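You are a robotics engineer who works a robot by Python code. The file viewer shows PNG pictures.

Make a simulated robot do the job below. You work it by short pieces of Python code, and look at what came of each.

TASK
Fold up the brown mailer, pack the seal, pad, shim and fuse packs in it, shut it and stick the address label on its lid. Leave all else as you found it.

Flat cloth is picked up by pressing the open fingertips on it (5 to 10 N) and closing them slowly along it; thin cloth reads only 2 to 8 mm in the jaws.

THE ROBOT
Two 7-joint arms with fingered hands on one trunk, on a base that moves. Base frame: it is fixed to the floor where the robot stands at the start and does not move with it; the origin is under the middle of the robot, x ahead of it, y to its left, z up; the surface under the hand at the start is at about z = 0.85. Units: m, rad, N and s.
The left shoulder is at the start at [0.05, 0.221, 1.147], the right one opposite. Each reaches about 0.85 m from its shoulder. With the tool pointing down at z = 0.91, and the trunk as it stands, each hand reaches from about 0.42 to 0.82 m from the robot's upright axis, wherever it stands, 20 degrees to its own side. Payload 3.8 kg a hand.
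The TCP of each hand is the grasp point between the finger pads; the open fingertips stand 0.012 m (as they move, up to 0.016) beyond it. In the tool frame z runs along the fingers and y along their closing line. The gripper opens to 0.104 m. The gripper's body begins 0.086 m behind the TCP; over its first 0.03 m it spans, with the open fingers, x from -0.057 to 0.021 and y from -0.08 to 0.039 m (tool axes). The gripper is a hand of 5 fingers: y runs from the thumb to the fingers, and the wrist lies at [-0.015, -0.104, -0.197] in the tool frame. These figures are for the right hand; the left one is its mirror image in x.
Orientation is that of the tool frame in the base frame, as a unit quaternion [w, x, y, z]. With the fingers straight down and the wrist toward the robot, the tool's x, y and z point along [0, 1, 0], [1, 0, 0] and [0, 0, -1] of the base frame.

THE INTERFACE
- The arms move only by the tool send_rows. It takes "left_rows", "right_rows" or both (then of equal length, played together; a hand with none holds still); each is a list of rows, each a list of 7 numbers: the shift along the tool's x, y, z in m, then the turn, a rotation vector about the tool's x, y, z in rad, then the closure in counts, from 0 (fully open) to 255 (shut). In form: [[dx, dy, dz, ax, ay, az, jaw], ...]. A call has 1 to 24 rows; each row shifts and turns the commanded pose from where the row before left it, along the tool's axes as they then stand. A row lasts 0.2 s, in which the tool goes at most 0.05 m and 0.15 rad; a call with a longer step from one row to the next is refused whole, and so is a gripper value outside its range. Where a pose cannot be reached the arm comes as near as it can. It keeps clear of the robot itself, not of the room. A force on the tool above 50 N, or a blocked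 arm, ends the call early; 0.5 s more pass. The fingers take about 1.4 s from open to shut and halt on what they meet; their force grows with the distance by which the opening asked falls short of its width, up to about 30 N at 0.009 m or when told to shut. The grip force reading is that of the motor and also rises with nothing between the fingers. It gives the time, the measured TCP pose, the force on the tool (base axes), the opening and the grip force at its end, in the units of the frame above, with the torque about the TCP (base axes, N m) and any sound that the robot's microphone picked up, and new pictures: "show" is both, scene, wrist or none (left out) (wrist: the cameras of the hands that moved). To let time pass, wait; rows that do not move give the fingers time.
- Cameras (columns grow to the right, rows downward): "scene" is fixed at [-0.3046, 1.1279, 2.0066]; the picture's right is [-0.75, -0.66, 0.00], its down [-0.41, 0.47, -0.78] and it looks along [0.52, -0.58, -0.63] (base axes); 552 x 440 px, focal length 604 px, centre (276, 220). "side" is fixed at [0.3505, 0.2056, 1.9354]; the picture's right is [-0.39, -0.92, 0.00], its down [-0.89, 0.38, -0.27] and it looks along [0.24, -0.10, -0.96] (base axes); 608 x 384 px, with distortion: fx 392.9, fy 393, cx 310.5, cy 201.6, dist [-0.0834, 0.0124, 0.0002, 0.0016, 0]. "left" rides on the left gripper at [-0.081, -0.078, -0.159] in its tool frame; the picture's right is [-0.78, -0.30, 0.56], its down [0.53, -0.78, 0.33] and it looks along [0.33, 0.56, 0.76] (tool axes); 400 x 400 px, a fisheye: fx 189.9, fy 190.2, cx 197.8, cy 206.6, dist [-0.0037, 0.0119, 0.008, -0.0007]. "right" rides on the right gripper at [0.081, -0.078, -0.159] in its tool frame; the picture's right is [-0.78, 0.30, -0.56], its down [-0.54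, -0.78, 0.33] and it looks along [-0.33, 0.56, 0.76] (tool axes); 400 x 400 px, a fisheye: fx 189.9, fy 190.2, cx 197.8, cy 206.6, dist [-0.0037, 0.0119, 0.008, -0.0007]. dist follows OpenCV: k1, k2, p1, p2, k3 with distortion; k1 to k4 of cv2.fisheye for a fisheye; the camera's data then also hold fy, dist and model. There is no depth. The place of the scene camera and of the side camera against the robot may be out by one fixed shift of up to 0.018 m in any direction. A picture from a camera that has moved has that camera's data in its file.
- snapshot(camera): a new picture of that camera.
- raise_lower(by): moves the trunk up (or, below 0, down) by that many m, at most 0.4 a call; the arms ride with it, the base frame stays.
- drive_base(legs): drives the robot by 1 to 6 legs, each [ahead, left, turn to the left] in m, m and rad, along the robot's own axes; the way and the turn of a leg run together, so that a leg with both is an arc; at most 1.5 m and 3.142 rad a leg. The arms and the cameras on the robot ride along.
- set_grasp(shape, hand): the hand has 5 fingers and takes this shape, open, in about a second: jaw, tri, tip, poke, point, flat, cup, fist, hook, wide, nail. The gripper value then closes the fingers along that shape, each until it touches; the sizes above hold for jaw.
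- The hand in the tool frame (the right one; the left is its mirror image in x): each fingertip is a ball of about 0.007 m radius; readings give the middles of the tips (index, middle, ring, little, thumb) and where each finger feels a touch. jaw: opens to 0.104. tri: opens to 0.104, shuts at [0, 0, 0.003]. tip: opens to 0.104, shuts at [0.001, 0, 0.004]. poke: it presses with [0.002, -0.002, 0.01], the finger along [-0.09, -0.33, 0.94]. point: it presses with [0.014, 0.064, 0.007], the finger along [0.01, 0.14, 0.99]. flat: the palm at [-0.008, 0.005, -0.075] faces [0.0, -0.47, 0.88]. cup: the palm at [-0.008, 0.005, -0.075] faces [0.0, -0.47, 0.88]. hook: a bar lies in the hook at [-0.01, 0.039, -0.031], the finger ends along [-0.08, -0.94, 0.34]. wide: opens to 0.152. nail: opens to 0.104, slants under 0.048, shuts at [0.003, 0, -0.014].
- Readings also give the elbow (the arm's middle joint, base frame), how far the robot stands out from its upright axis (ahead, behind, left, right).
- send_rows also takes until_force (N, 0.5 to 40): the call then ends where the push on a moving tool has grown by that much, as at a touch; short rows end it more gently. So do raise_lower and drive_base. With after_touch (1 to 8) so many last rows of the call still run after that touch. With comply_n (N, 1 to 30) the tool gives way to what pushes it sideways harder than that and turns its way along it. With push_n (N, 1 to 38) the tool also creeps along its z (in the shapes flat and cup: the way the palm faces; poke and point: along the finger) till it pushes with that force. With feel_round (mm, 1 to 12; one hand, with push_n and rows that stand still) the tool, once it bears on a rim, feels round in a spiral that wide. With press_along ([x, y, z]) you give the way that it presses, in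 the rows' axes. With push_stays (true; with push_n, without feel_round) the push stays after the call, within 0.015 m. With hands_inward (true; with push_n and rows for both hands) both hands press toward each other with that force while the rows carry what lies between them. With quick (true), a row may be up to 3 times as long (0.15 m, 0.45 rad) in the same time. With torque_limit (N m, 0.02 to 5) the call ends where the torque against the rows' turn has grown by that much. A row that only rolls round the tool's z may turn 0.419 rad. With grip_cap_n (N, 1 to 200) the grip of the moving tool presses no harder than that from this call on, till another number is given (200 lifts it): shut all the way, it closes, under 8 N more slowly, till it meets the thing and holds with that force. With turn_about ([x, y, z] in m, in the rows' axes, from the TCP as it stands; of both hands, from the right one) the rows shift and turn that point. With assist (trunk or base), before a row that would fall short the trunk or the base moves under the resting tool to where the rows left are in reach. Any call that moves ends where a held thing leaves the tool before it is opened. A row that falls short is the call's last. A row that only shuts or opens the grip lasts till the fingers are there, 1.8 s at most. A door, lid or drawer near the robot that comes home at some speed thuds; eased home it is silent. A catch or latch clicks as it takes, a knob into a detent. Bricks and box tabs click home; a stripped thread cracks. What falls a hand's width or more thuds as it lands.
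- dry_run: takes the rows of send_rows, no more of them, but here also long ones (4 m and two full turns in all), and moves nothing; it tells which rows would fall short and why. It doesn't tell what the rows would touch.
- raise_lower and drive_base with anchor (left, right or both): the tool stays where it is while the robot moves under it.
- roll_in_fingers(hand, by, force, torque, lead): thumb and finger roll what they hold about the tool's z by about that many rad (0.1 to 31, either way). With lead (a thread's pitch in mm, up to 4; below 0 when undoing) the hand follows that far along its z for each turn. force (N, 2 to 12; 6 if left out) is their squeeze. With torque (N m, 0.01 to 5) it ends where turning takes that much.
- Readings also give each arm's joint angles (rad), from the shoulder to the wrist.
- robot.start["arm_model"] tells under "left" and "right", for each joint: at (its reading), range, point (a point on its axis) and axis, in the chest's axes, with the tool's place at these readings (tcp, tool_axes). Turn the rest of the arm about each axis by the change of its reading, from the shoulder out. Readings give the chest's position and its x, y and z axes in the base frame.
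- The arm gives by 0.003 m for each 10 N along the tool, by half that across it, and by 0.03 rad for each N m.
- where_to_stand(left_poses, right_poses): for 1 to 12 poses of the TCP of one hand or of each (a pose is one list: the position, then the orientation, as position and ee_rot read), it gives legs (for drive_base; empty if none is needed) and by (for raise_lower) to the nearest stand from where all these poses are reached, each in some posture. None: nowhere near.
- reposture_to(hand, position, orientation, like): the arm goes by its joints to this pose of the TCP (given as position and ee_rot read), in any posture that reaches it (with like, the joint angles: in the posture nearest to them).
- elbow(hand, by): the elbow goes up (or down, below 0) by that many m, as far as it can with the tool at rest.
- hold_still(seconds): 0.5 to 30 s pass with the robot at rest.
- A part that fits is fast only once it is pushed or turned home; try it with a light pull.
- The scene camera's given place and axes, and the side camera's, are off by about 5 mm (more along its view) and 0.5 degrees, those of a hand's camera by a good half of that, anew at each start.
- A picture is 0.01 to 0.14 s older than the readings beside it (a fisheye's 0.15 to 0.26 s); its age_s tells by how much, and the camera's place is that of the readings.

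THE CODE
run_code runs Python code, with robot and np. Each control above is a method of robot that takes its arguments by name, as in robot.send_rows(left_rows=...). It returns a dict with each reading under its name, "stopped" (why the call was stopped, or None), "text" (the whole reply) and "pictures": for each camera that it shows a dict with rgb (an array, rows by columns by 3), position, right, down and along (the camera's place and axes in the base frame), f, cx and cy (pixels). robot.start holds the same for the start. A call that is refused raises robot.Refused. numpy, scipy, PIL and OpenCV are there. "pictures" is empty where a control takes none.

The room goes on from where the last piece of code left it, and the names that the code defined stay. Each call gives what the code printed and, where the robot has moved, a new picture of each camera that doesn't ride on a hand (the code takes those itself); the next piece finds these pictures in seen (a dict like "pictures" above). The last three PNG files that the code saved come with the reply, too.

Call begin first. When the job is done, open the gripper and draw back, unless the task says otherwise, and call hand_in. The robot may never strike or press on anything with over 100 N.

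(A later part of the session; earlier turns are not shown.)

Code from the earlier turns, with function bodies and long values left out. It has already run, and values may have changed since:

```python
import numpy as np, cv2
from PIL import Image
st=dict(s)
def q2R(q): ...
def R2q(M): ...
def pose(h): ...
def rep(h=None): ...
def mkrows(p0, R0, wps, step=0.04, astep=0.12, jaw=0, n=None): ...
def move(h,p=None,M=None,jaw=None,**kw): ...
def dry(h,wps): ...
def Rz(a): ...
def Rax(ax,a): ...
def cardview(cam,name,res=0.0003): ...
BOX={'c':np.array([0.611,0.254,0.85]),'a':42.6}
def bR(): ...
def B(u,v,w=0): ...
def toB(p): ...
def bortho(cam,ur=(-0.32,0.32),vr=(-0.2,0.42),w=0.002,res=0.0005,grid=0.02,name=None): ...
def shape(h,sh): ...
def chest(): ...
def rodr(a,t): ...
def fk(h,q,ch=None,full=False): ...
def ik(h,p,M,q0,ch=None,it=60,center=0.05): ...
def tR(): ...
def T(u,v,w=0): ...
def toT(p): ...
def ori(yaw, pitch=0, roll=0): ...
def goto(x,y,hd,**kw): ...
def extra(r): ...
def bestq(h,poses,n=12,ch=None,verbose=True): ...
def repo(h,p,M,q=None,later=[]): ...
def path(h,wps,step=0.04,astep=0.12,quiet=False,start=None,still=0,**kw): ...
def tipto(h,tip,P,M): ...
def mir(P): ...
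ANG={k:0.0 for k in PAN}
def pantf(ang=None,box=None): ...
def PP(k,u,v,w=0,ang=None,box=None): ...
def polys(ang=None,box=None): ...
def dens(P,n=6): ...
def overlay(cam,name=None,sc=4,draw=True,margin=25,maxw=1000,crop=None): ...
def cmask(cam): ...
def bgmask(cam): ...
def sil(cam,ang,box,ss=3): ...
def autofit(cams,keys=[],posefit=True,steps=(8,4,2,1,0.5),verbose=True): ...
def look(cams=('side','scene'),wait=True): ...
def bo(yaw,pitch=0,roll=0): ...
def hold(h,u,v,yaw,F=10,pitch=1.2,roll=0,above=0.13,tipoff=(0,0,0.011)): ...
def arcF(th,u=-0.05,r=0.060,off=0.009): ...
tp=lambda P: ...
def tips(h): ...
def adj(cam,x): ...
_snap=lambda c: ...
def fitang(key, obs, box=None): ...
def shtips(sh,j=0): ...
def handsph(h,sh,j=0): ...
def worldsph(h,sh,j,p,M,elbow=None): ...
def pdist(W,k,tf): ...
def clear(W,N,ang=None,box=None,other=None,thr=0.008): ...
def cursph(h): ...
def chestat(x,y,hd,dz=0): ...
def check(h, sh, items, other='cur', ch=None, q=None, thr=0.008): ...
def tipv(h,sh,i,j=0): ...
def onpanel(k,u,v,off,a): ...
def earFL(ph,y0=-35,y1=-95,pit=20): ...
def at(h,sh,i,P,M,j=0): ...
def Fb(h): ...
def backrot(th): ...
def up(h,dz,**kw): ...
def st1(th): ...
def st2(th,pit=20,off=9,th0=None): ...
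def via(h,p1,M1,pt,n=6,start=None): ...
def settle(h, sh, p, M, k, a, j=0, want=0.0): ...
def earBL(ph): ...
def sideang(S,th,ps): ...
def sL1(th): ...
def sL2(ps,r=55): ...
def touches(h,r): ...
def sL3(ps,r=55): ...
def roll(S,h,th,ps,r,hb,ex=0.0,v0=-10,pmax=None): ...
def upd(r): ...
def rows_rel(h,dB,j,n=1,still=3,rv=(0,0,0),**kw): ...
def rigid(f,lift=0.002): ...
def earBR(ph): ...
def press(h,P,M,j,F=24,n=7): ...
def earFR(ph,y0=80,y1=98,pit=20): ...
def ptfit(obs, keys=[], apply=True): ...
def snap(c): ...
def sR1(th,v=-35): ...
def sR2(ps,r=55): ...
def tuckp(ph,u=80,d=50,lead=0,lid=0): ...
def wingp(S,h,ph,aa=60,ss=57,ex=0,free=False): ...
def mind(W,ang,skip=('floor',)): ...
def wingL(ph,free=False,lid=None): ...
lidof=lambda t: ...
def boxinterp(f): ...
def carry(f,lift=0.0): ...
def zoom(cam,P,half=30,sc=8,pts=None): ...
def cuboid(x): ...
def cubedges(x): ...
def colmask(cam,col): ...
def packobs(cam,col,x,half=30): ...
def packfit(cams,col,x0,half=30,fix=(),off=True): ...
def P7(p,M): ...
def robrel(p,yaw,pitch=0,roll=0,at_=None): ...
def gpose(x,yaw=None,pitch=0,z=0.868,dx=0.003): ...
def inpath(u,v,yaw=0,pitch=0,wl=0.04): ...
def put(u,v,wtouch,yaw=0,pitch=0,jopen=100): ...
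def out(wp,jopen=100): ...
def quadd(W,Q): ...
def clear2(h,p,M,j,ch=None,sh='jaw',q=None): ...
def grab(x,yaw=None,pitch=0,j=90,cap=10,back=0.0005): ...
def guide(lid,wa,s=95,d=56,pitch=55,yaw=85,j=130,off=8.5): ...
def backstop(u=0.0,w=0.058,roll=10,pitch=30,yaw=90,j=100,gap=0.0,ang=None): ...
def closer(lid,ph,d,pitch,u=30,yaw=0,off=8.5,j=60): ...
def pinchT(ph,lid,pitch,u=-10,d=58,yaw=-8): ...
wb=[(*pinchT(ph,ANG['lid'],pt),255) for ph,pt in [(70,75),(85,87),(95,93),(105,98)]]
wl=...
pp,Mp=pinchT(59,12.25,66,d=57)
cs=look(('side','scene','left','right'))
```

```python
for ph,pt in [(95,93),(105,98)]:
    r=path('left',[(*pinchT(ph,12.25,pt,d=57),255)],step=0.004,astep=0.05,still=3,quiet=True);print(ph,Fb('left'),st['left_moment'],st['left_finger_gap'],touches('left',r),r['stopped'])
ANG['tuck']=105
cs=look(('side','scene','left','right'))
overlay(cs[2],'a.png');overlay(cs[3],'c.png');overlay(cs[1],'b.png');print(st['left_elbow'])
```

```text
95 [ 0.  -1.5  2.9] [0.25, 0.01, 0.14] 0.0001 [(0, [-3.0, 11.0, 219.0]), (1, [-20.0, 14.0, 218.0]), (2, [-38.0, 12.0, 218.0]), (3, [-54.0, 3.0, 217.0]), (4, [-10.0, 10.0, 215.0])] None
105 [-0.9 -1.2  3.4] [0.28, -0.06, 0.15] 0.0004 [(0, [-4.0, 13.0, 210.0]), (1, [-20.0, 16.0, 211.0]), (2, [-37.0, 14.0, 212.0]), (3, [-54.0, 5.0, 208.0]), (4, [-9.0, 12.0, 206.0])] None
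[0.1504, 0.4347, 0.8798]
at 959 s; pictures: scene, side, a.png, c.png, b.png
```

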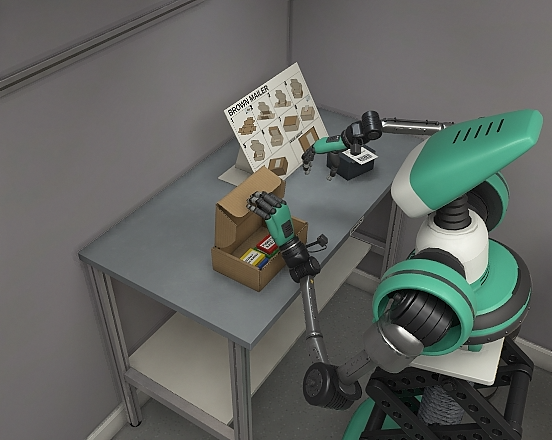

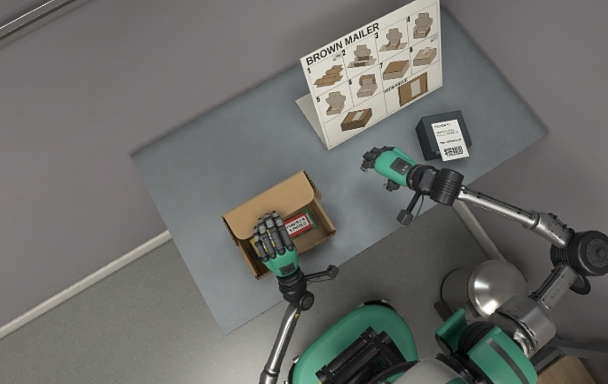

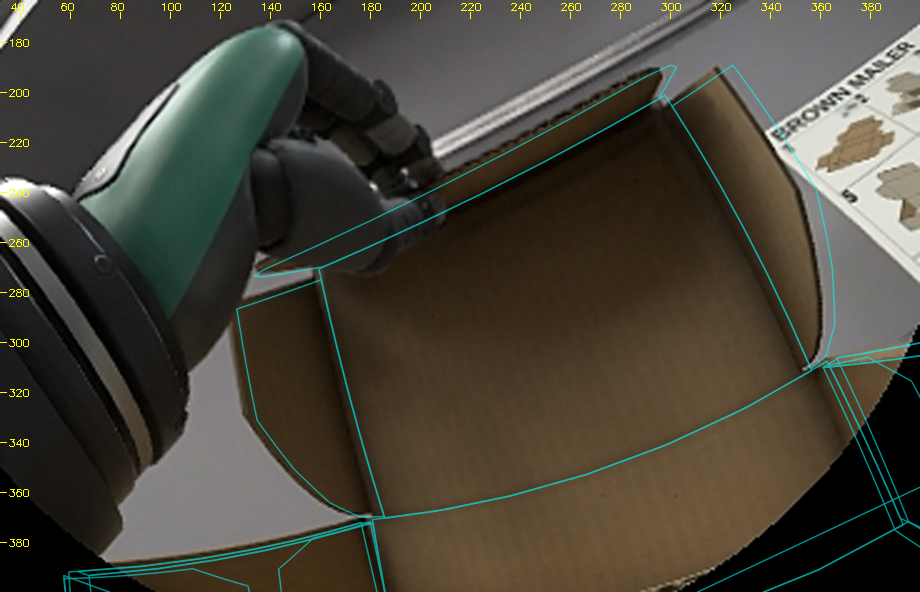

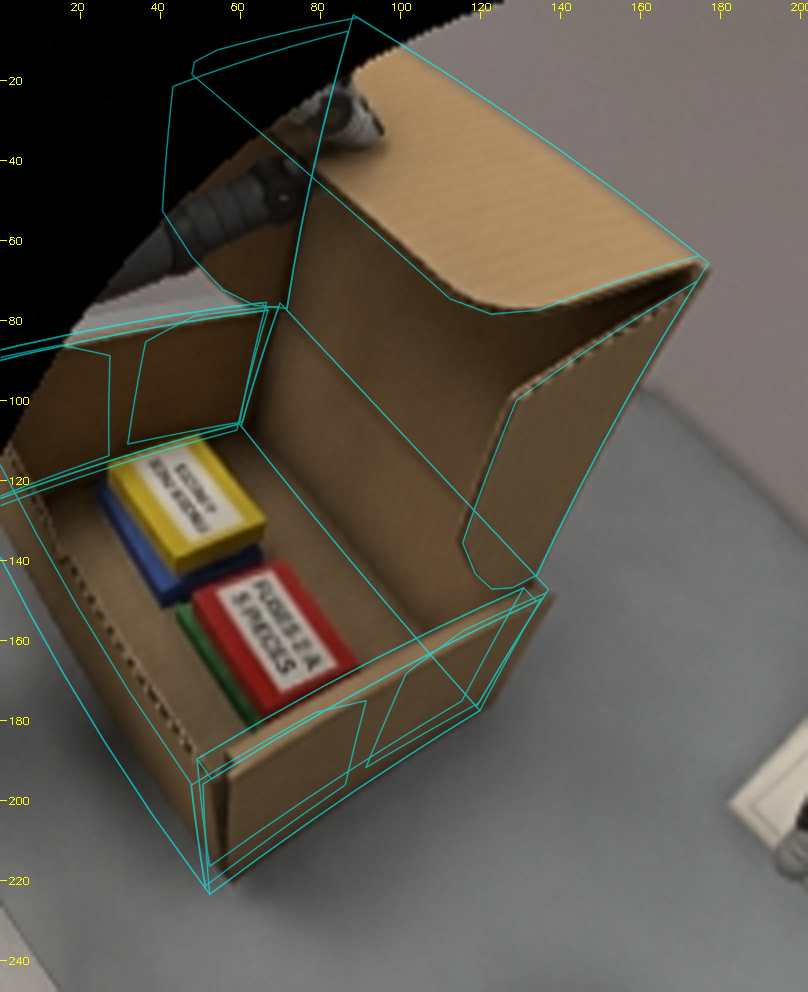

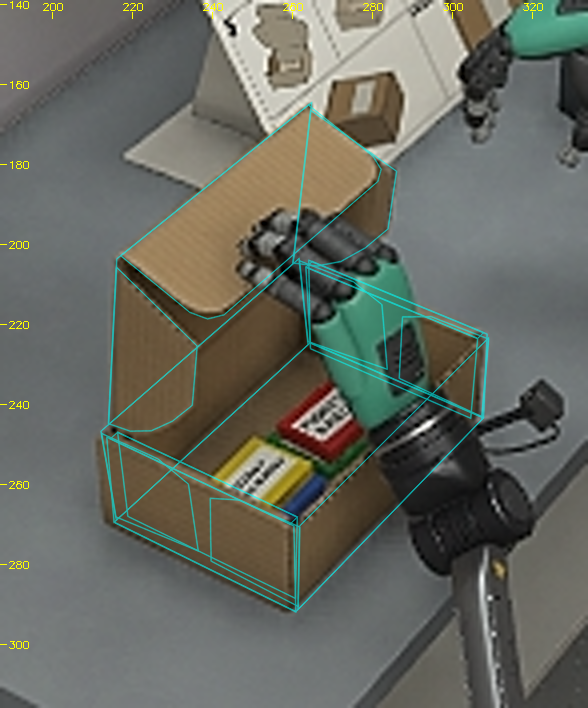

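```python
r=path('left',[(*pinchT(110,12.25,99,d=57),255)],step=0.004,astep=0.05,still=8,quiet=True);print(Fb('left'),st['left_finger_gap'],r['stopped'])
for ph,pt in [(95,93),(85,87),(77,81)]:
    r=path('left',[(*pinchT(ph,12.25,pt,d=57),255)],step=0.005,astep=0.06,still=3,quiet=True);print(ph,Fb('left'),r['stopped'])
rows_rel('left',(0,0,0),210,n=1,still=1);rows_rel('left',(0,0,0),130,n=1,still=1)
p,M=pose('left')
r=path('left',[(p-M[:,2]*0.04,M,130)],step=0.015,still=2)
ANG['tuck']=74
cs=look(('side','scene','left','right'))
overlay(cs[2],'a.png');overlay(cs[3],'c.png');overlay(cs[1],'b.png')
```

```text
[ 0.5 -1.7  4.3] 0.0 None
95 [ 0.6 -0.6  1.4] None
85 [0.1 0.2 0.5] None
77 [0.2 0.4 0.2] None
210 F [0.2 0.1 0. ] gap 0.0177 0.0 tcp [-10.   5. 236.] [] None
130 F [-0.2 -0.  -0. ] gap 0.0503 0.0 tcp [-10.   5. 236.] [] None
  > left joints allow a turn about the tool's z of: [3.84, -0.873]
left p [0.5327 0.2042 1.092 ] z [ 0.99 -0.02 -0.15] y [ 0.15 -0.    0.99] F [1.0, 0.3, 0.8] gap 0.0502 gf 0.0
at 970 s; pictures: scene, side, a.png, c.png, b.png
```

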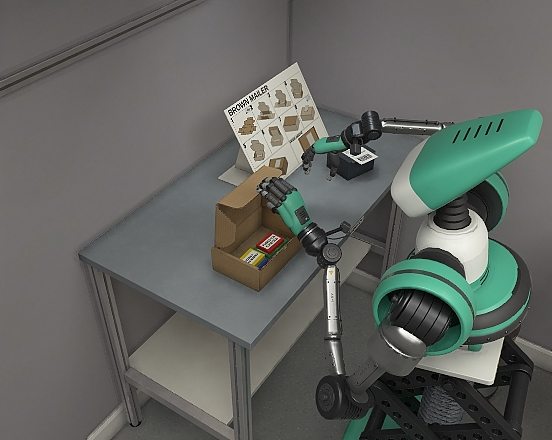

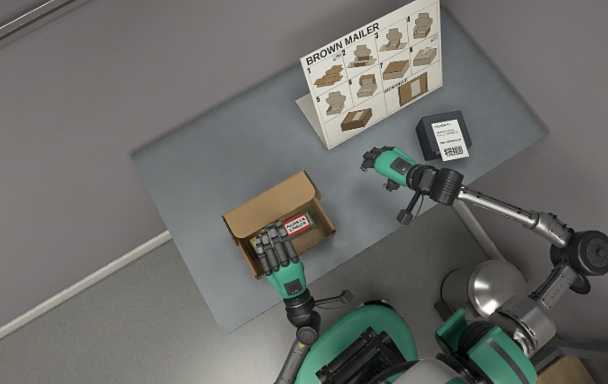

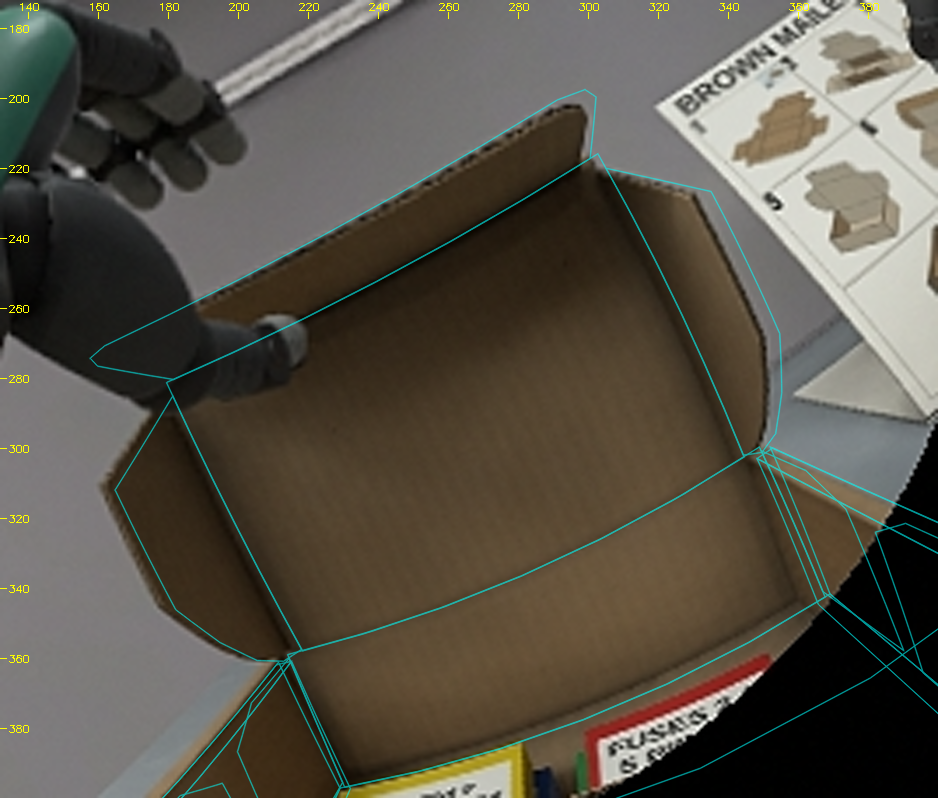

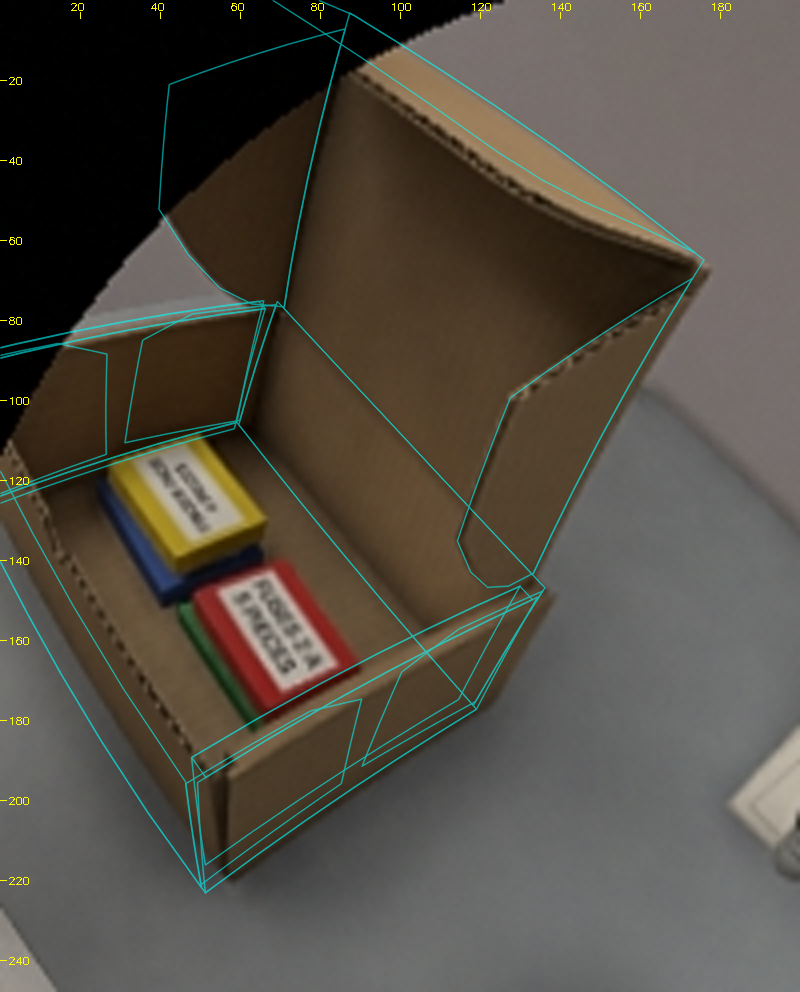

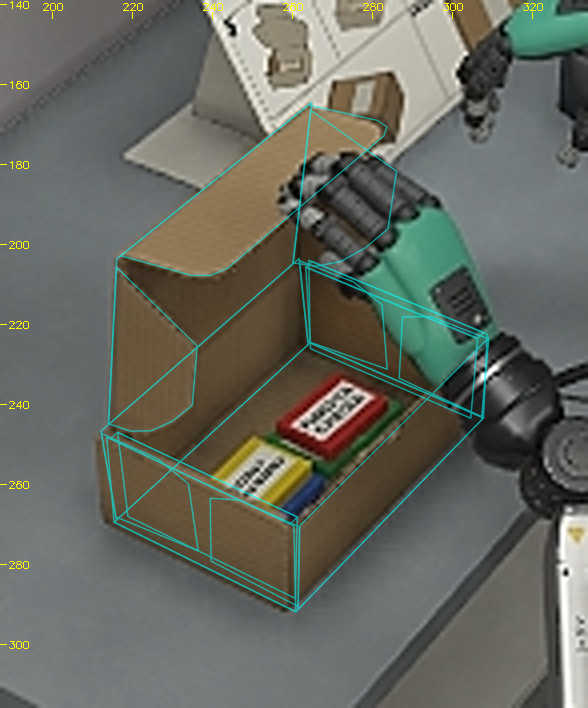

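```python
ANG['tuck']=75
cs=look(('side','scene'),wait=False);autofit(cs,[])
print(st['right_joint angles'],st['right_elbow'])
pc,Mc_=closer(12.25,75,62,38,off=30)
p,M=pose('left')
wl=[(B(-0.005,-0.035,0.30),bo(-8,72),130),(B(0.01,-0.005,0.33),bo(-4,52),60),(pc,Mc_,60)]
check('left','jaw',[(str(i),p,M,j,{}) for i,(p,M,j) in enumerate(wl)],thr=0.03)
r=path('left',wl,step=0.02,still=2);print(st['left_joint angles'],st['left_elbow'])
pg0,Mg0=guide(12.25,81,off=45)
wr_=[(B(0.27,-0.04,0.15),bo(45,30),130),(pg0,Mg0,130)]
check('right','jaw',[(str(i),p,M,j,{}) for i,(p,M,j) in enumerate(wr_)],thr=0.03)
print(dry('right',wr_))
```

```text
fit 6787->6755 {'c': array([0.5714, 0.1922, 0.85  ]), 'a': np.float64(7.700000000000001)} T [0.2759 0.1506] {'front': 88, 'back': 85, 'eFR': 90, 'eFL': 90, 'eBR': 90, 'eBL': 90, 'lid': 12, 'tuck': 75, 'wR': 81, 'wL': 87, 'sR': 90, 'sL': 90, 'tR': 90, 'tL': 90, 'iR': 90, 'iL': 90}
[2.14, 1.656, -1.841, 2.206, 1.264, -0.953, 0.503] [0.231, -0.3688, 1.1235]
0 ik 0.27 []
1 ik 0.45 []
2 ik 0.42 ['tuck-tip4 21']
  > left joints allow a turn about the tool's z of: [2.793, -1.047]
left p [0.6193 0.1696 1.1481] z [ 0.61  0.08 -0.79] y [0.78 0.11 0.61] F [0.6, -0.4, 0.6] gap 0.0801 gf 0.1
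[1.356, -0.014, -0.894, 1.731, -0.005, -1.564, 0.852] [0.2942, 0.3898, 1.0368]
0 ik 0.40 []
1 ik 0.40 []
right hand would fall short: row 2 (row 2: joint 3, 5 at its end (1 is at the shoulder); short by 0.061 m and 0.436 rad; another posture of the arm reaches the last pose; with assist the robot looks for a place from which the rows are in reach)
right fingertips at the last pose, as now bent (base frame): [[0.617, 0.036, 1.018], [0.634, 0.037, 1.018], [0.65, 0.035, 1.021], [0.667, 0.027, 1.03], [0.625, -0.002, 0.966]]
at 973 s; pictures: scene, side
```

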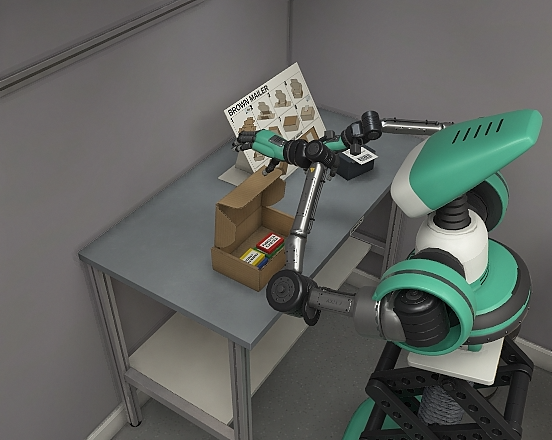

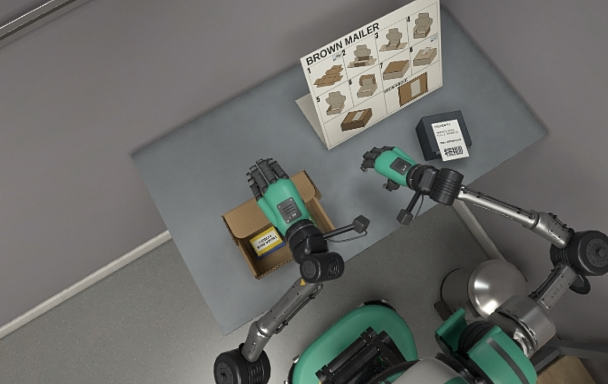

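```python
p2,M2=np.array([0.60,-0.17,1.07]),bo(25,20)
r=path('right',[(p2,M2,130)],step=0.03,still=1);q0=np.array(st['right_joint angles']);print(q0,st['right_elbow'])
q1,e,mg,el=ik('right',p2,M2,np.array([0.6,0.8,0.0,1.8,1.5,-1.2,-0.3]),None,center=0.02);print(q1,e,mg,el)
for f in np.linspace(0,1,7):
    o=fk('right',q0+(q1-q0)*f);print(np.round(o[0],3))
```

```text
  > right joints allow a turn about the tool's z of: [2.967, -2.793]
right p [ 0.5979 -0.1713  1.07  ] z [ 0.29  0.19 -0.94] y [0.79 0.51 0.34] F [1.0, -0.5, 0.1] gap 0.0506 gf 0.0
[ 2.218  1.854 -1.688  2.004  1.735 -0.958 -0.15 ] [0.1807, -0.3756, 1.1013]
[ 0.0486  1.0929  0.7435  1.9975  1.4532 -1.303  -0.1397] 1.55159381047486e-16 0.5158127399014114 [ 0.2245 -0.3423  1.0103]
[ 0.597 -0.169  1.071]
[ 0.603 -0.144  1.099]
[ 0.608 -0.1    1.115]
[ 0.608 -0.064  1.119]
[ 0.608 -0.057  1.115]
[ 0.609 -0.092  1.099]
[ 0.6  -0.17  1.07]
at 974 s; pictures: scene, side
```

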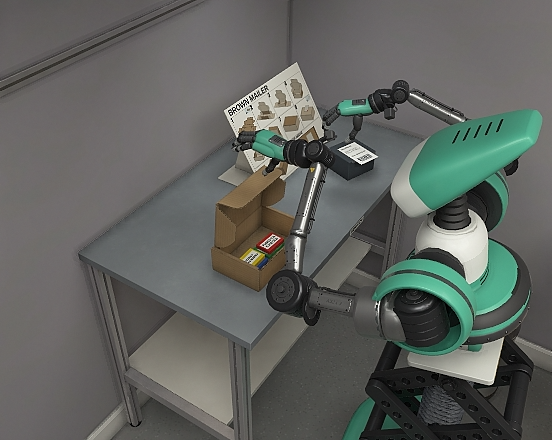

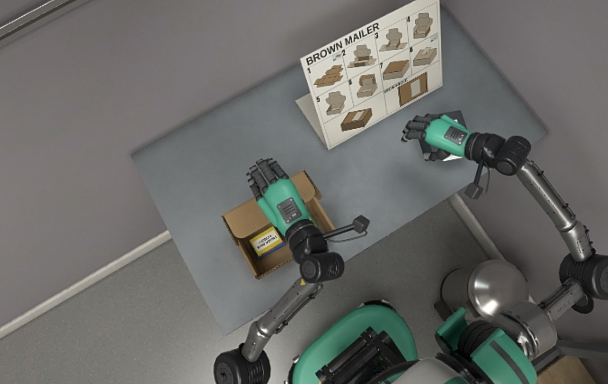

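```python
p2=np.array([0.60,-0.22,1.08])
r=path('right',[(p2,M2,130)],step=0.03,still=1,quiet=True)
q1,e,mg,el=ik('right',p2,M2,q1,None,center=0.02)
r=repo('right',p2,M2,q1)
wr_=[(B(0.29,-0.02,0.17),bo(60,40),130),(pg0,Mg0,130)]
d=dry('right',wr_);print(d)
```

```text
right p [ 0.6007 -0.2211  1.0795] z [ 0.29  0.19 -0.94] y [0.79 0.51 0.35] F [-0.3, 0.0, -0.1] gap 0.0506 gf 0.0
[-0.401, 1.216, 1.117, 1.878, 1.689, -1.183, -0.278] [0.1935, -0.3666, 1.0546]
every row is in reach
right fingertips at the last pose, as now bent (base frame): [[0.617, 0.037, 1.018], [0.634, 0.038, 1.018], [0.65, 0.036, 1.021], [0.666, 0.028, 1.029], [0.624, -0.001, 0.965]]
at 980 s; pictures: scene, side
```

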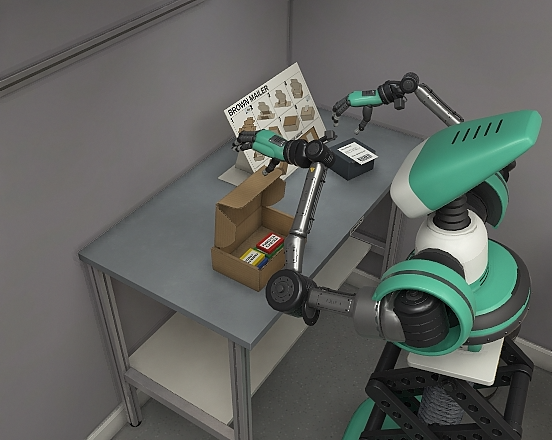

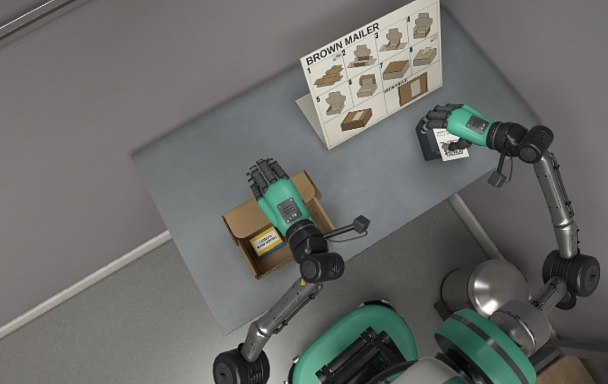

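```python
pg0,Mg0=guide(22,81,off=35)
r=path('right',[wr_[0],(pg0,Mg0,130)],step=0.025,still=2);print(st['right_joint angles'],st['right_elbow'])
def lmove(lid,ph,d,pitch,step=0.003,**k):
    r=path('left',[(*closer(lid,ph,d,pitch,**k),k.get('j',60))],step=step,astep=0.04,still=3,quiet=True)
    print((lid,ph,d),'F',Fb('left'),touches('left',r),r['stopped']);return r
r=lmove(12.25,75,62,38,step=0.005,off=12)
r=lmove(12.25,75,62,38,off=8)
r=lmove(17,78,62,36)
r=lmove(22,81,61,34)
ANG.update(lid=22,tuck=81)
def views():
    global cs
    cs=look(('side','scene','left','right'))
    overlay(cs[2],'a.png');overlay(cs[3],'c.png');overlay(cs[1],'b.png')
views()
```

```text
> right joints allow a turn about the tool's z of: [1.222, -1.745]
right p [0.6062 0.0244 0.9816] z [-0.04  0.82 -0.58] y [-0.02  0.58  0.82] F [-0.1, 0.3, -0.5] gap 0.0506 gf 0.1
[0.62, 0.848, -0.199, 1.391, 2.421, -1.339, -1.379] [0.3104, -0.263, 0.9653]
(12.25, 75, 62) F [-0.3  0.5  0.2] [] None
(12.25, 75, 62) F [ 0.1  0.2 -0.1] [] None
(17, 78, 62) F [-0.1  0.2  0.5] [(4, [32.0, -11.0, 223.0])] None
(22, 81, 61) F [-0.3 -0.   1.1] [(4, [33.0, -21.0, 211.0])] None
at 991 s; pictures: scene, side, a.png, c.png, b.png
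```

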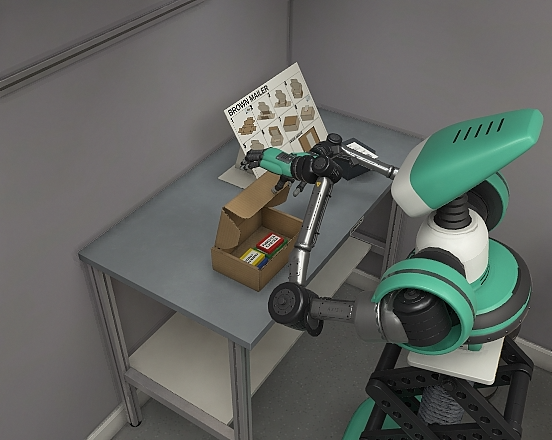

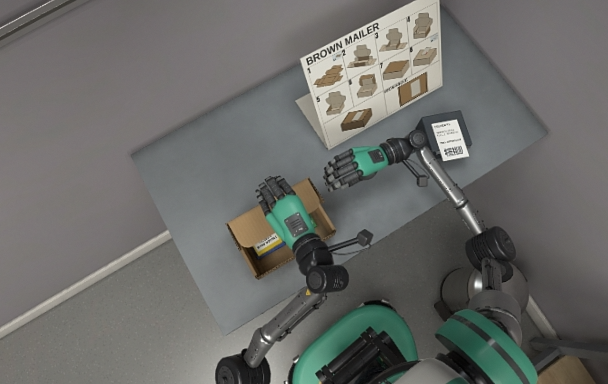

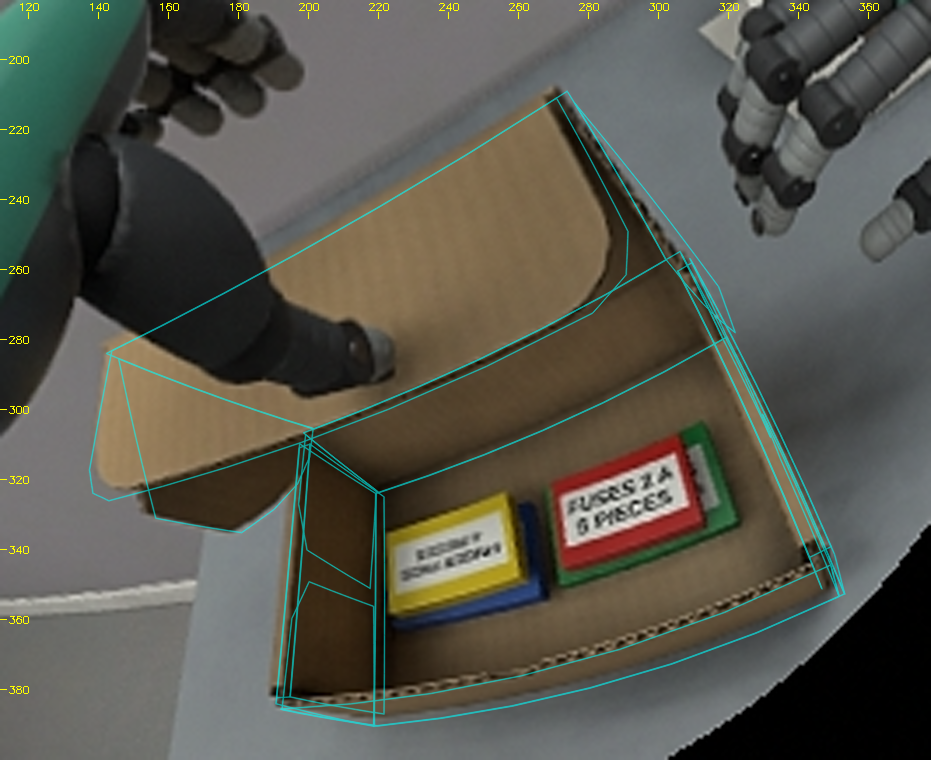

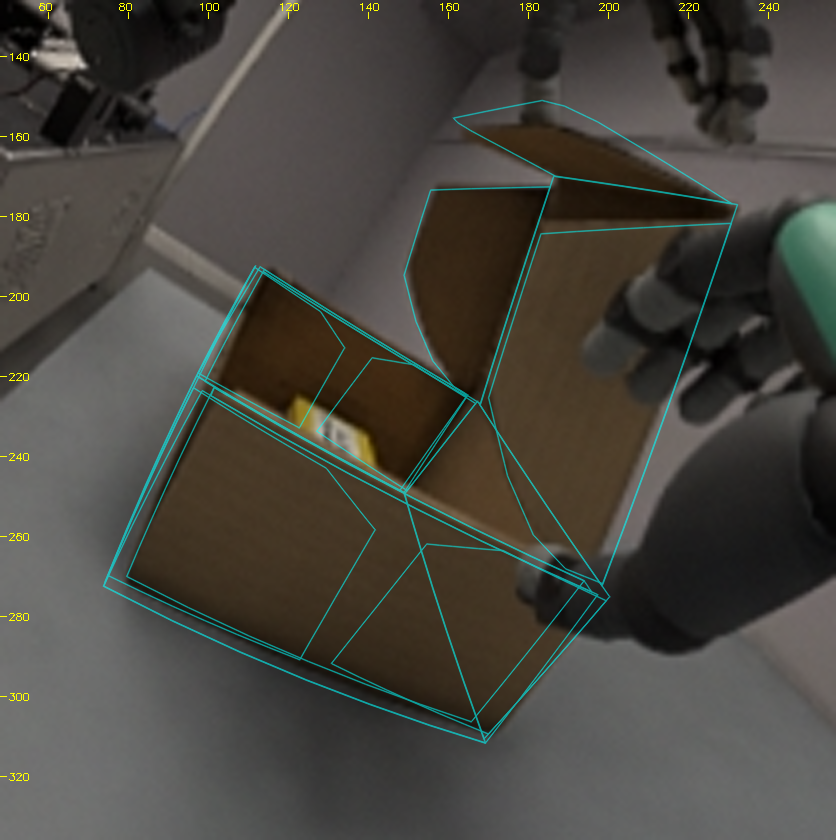

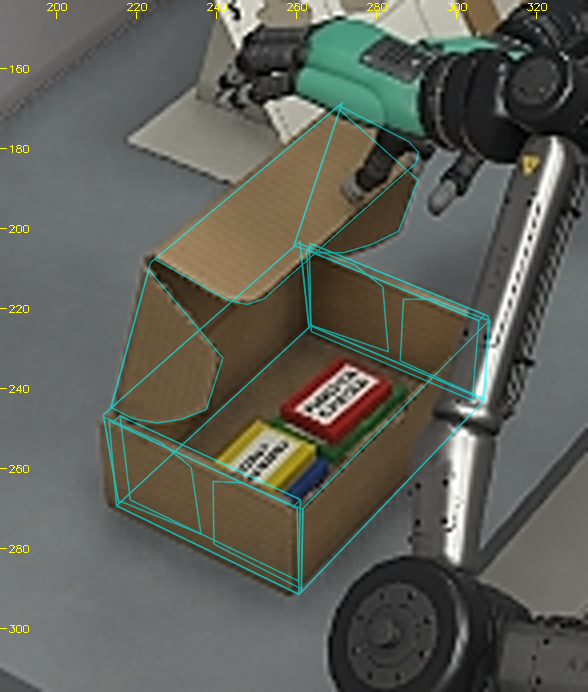

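```python
def gmove(lid,wa,step=0.002,**k):
    r=path('right',[(*guide(lid,wa,**k),130)],step=step,astep=0.04,still=3,quiet=True)
    print('guide',(lid,wa),'F',Fb('right'),touches('right',r),r['stopped']);return r
def zoomraw(cam,x0,y0,x1,y1,sc=8,gam=0.7):
    im=cam['rgb'][y0:y1,x0:x1].astype(float);im=np.clip((im/255)**gam*290,0,255).astype(np.uint8)
    return cv2.resize(im,None,fx=sc,fy=sc,interpolation=cv2.INTER_CUBIC)
z1=zoomraw(cs[2],260,200,360,330,6)
r=lmove(25,83,61,33)
r=gmove(24,81,step=0.005,off=14)
r=gmove(24,81)
r=gmove(24,86)
r=gmove(24,91)
ANG.update(lid=24,tuck=85,wR=91)
views()
Image.fromarray(np.hstack([z1,zoomraw(cs[2],260,200,360,330,6)])).save('b.png')
```

```text
(25, 83, 61) F [-0.2 -0.1  0.8] [(4, [28.0, -30.0, 207.0])] None
guide (24, 81) F [-0.3  0.1  0.2] [] None
guide (24, 81) F [-0.1 -0.4 -0.2] [] None
guide (24, 86) F [ 0.4 -0.1  0.2] [] None
guide (24, 91) F [ 0.6  0.1 -0. ] [(0, [108.0, -2.0, 151.0])] None
at 999 s; pictures: scene, side, a.png, c.png, b.png
```

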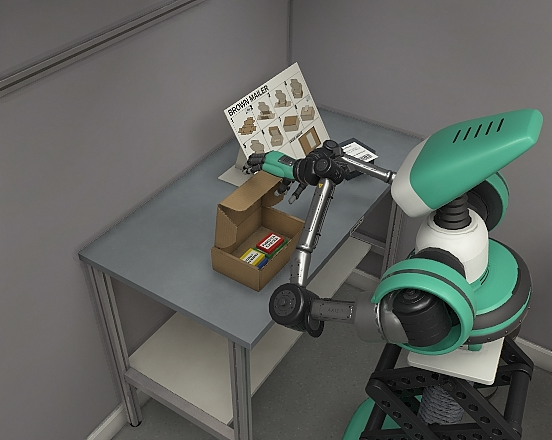

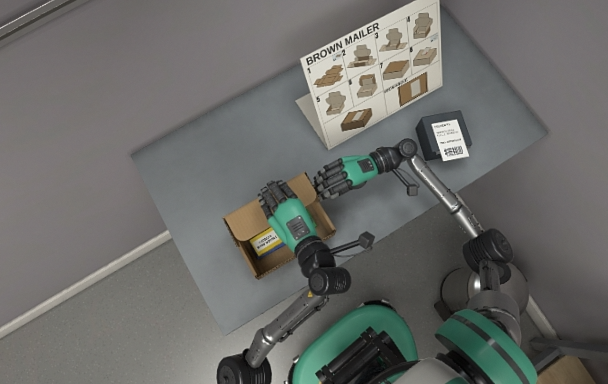

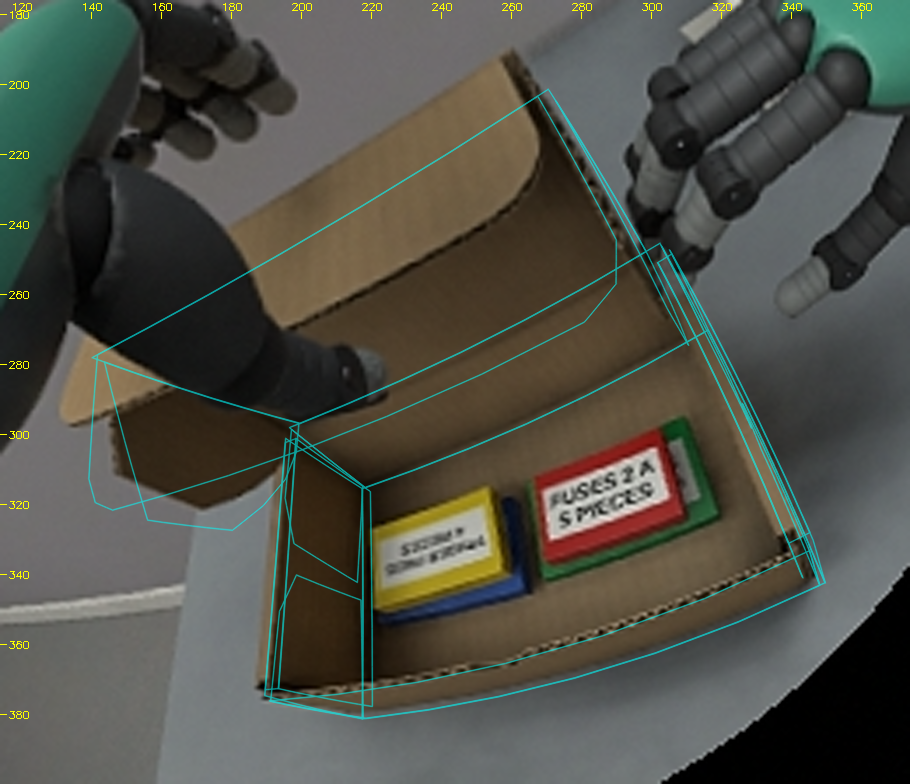

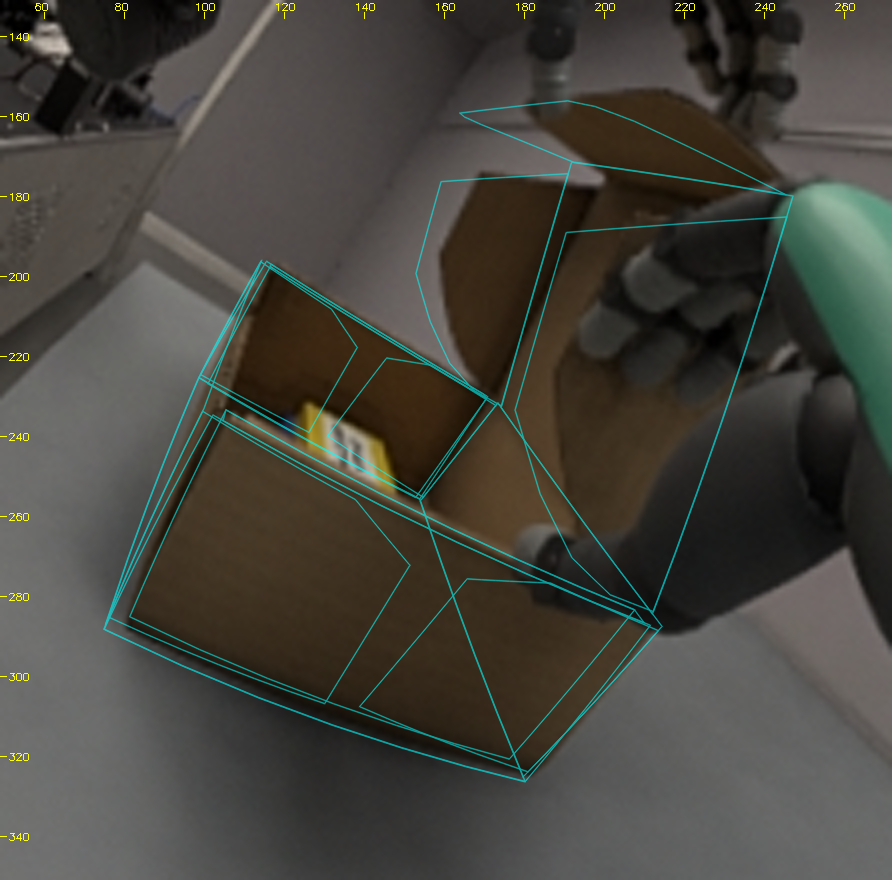

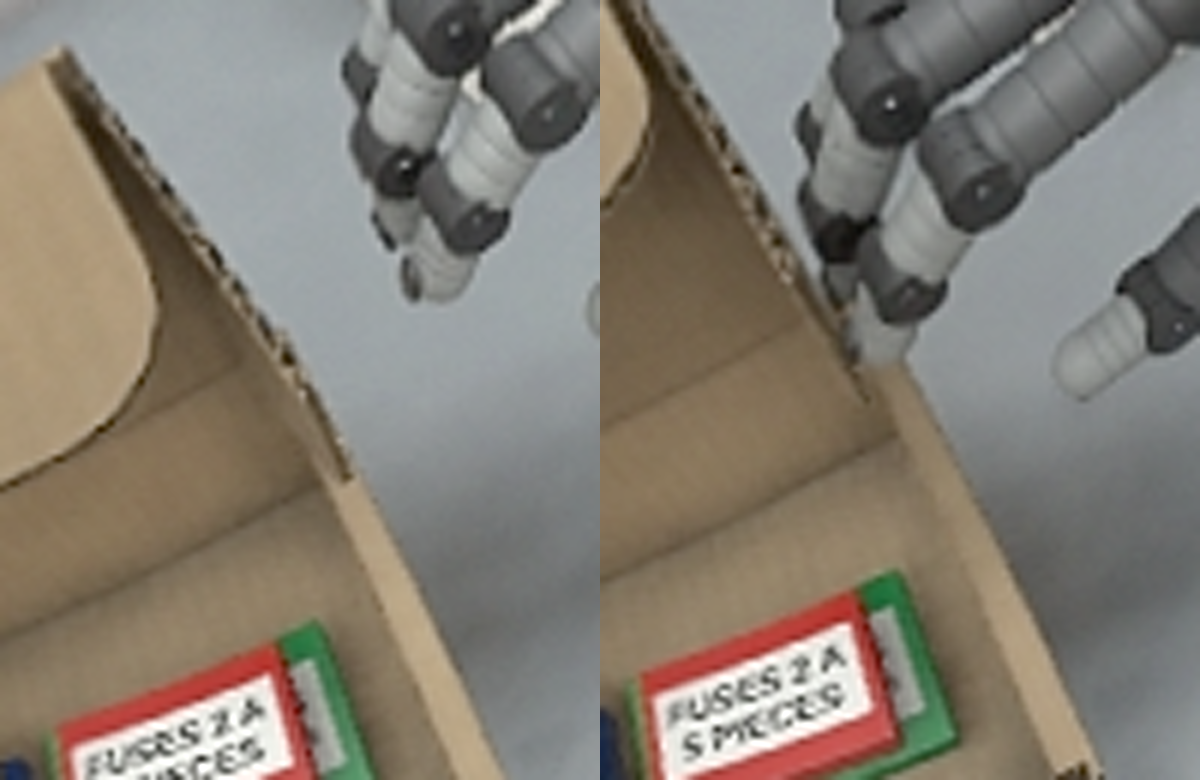

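```python
r=gmove(24,81,step=0.004,off=16)
p,M=pose('left')
r=path('left',[(p+bR()@np.array([0,-0.004,0.02]),M,60),(p+bR()@np.array([0,0.0,0.05]),M,60)],step=0.01,still=2,quiet=True)
ANG.update(lid=13,tuck=73,wR=82)
views()
```

```text
guide (24, 81) F [-0.3  0.2  0.4] [] None
at 1003 s; pictures: scene, side, a.png, c.png, b.png
```

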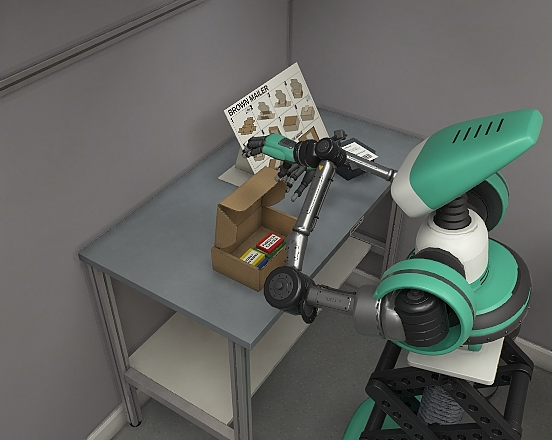

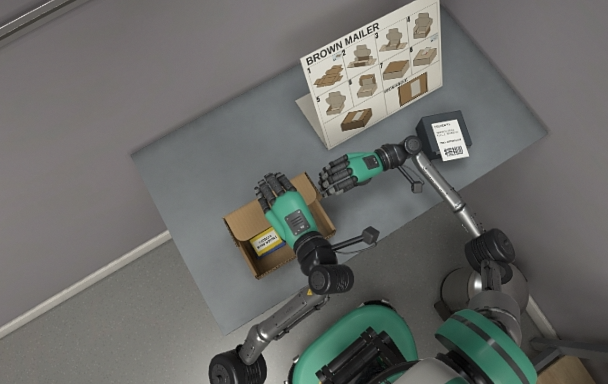

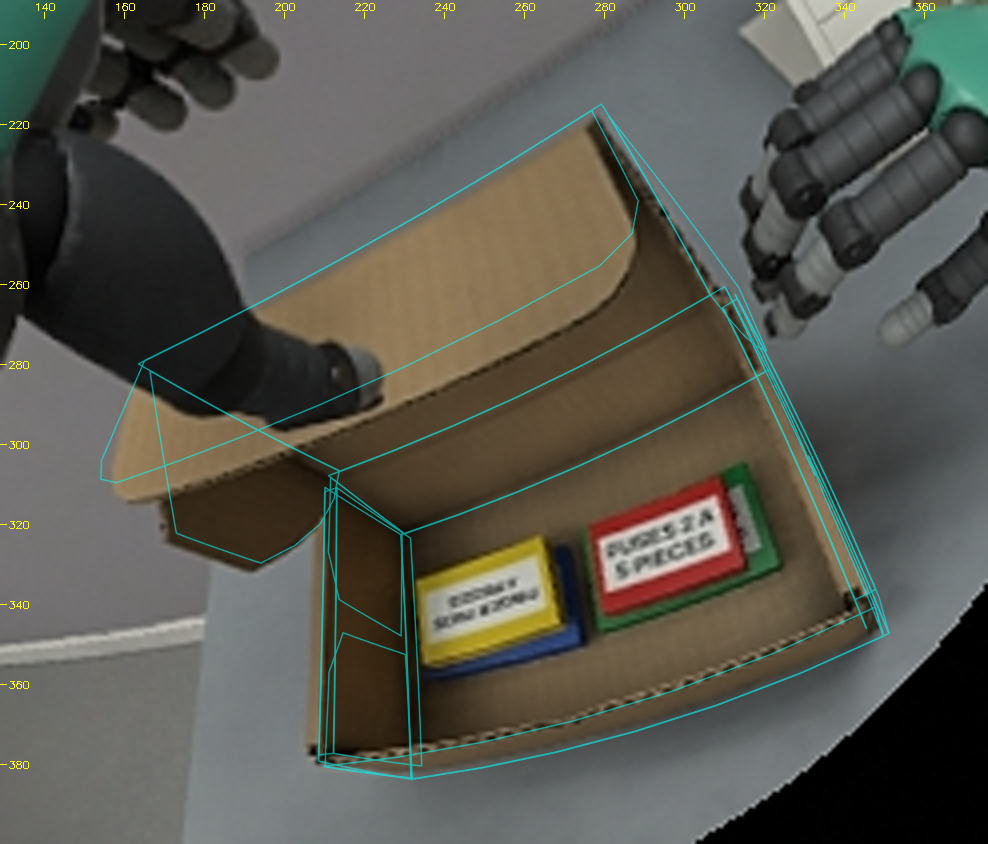

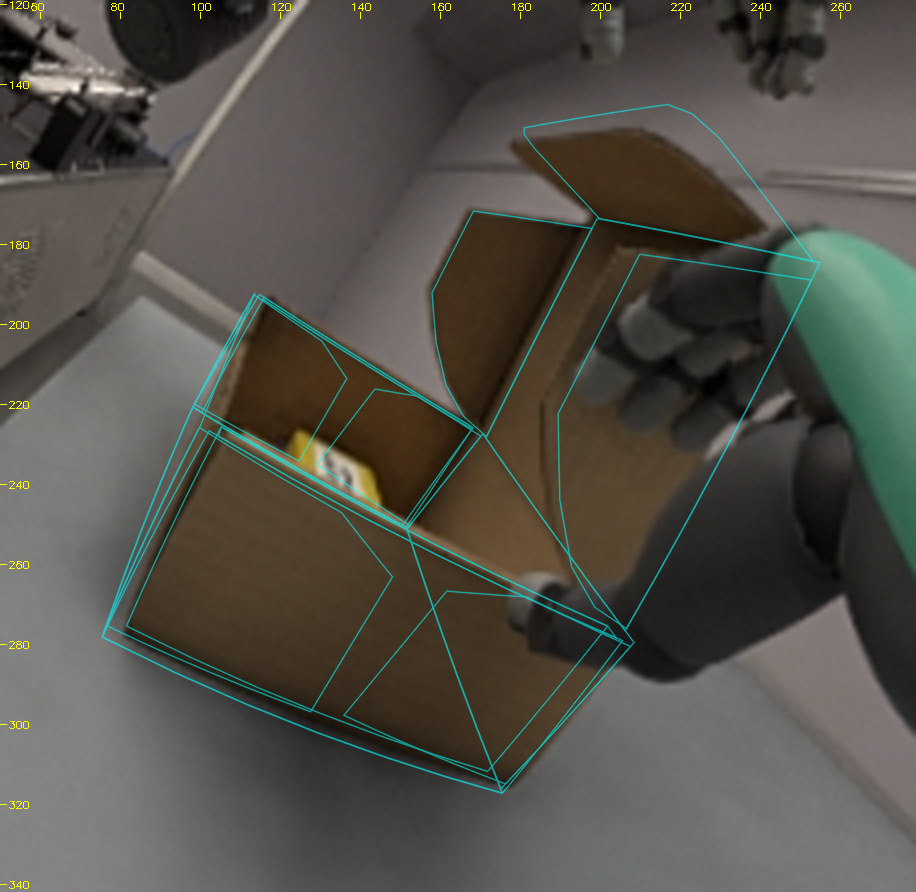

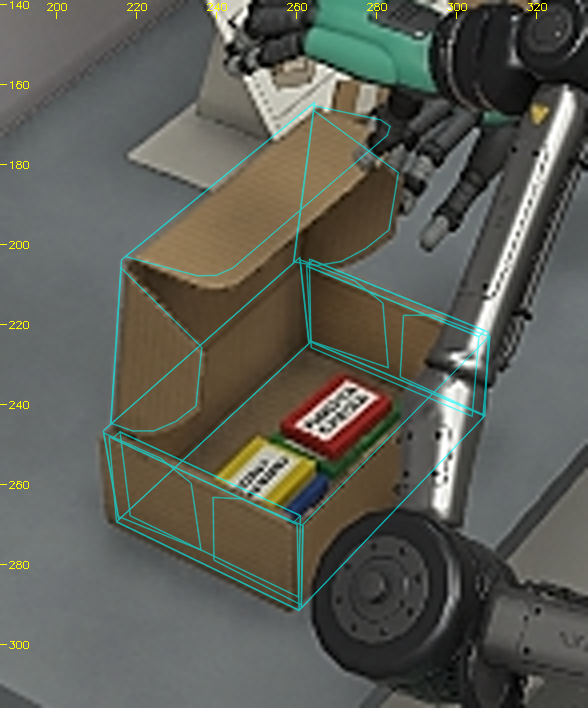

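```python
ANG.update(lid=15,tuck=78)
autofit([cs[2],cs[1]],['lid','tuck'],posefit=False,steps=(2,1,0.5));print(ANG['lid'],ANG['tuck'])
ANG.update(lid=15,tuck=78)
r=lmove(15,78,22,36,step=0.012,off=22)
r=lmove(15,78,22,36,step=0.004,off=8)
r=lmove(19,80,22,35,off=7.5)
r=lmove(22,82,22,34,off=7.5)
r=gmove(22,86,step=0.003)
r=gmove(22,90)
ANG.update(lid=22,tuck=82,wR=90)
views()
Image.fromarray(zoomraw(cs[2],260,220,360,350,6)).save('b.png')
```

```text
fit 4556->4530 {'c': array([0.5714, 0.1922, 0.85  ]), 'a': np.float64(7.700000000000001)} T [0.2759 0.1506] {'front': 88, 'back': 85, 'eFR': 90, 'eFL': 90, 'eBR': 90, 'eBL': 90, 'lid': 14, 'tuck': 77, 'wR': 82, 'wL': 87, 'sR': 90, 'sL': 90, 'tR': 90, 'tL': 90, 'iR': 90, 'iL': 90}
14.25 77.25
(15, 78, 22) F [-0.1  0.1 -0. ] [] None
(15, 78, 22) F [-0.1 -0.4  2.8] [(4, [35.0, 35.0, 226.0])] None
(19, 80, 22) F [ 1.1 -0.7  3.6] [(4, [34.0, 24.0, 221.0])] None
(22, 82, 22) F [ 0.7 -1.1  3.9] [(4, [33.0, 16.0, 215.0])] None
guide (22, 86) F [-0.2 -0.   0. ] [] None
guide (22, 90) F [ 0.4  0.2 -0.5] [(0, [107.0, 1.0, 152.0])] None
at 1014 s; pictures: scene, side, a.png, c.png, b.png
```

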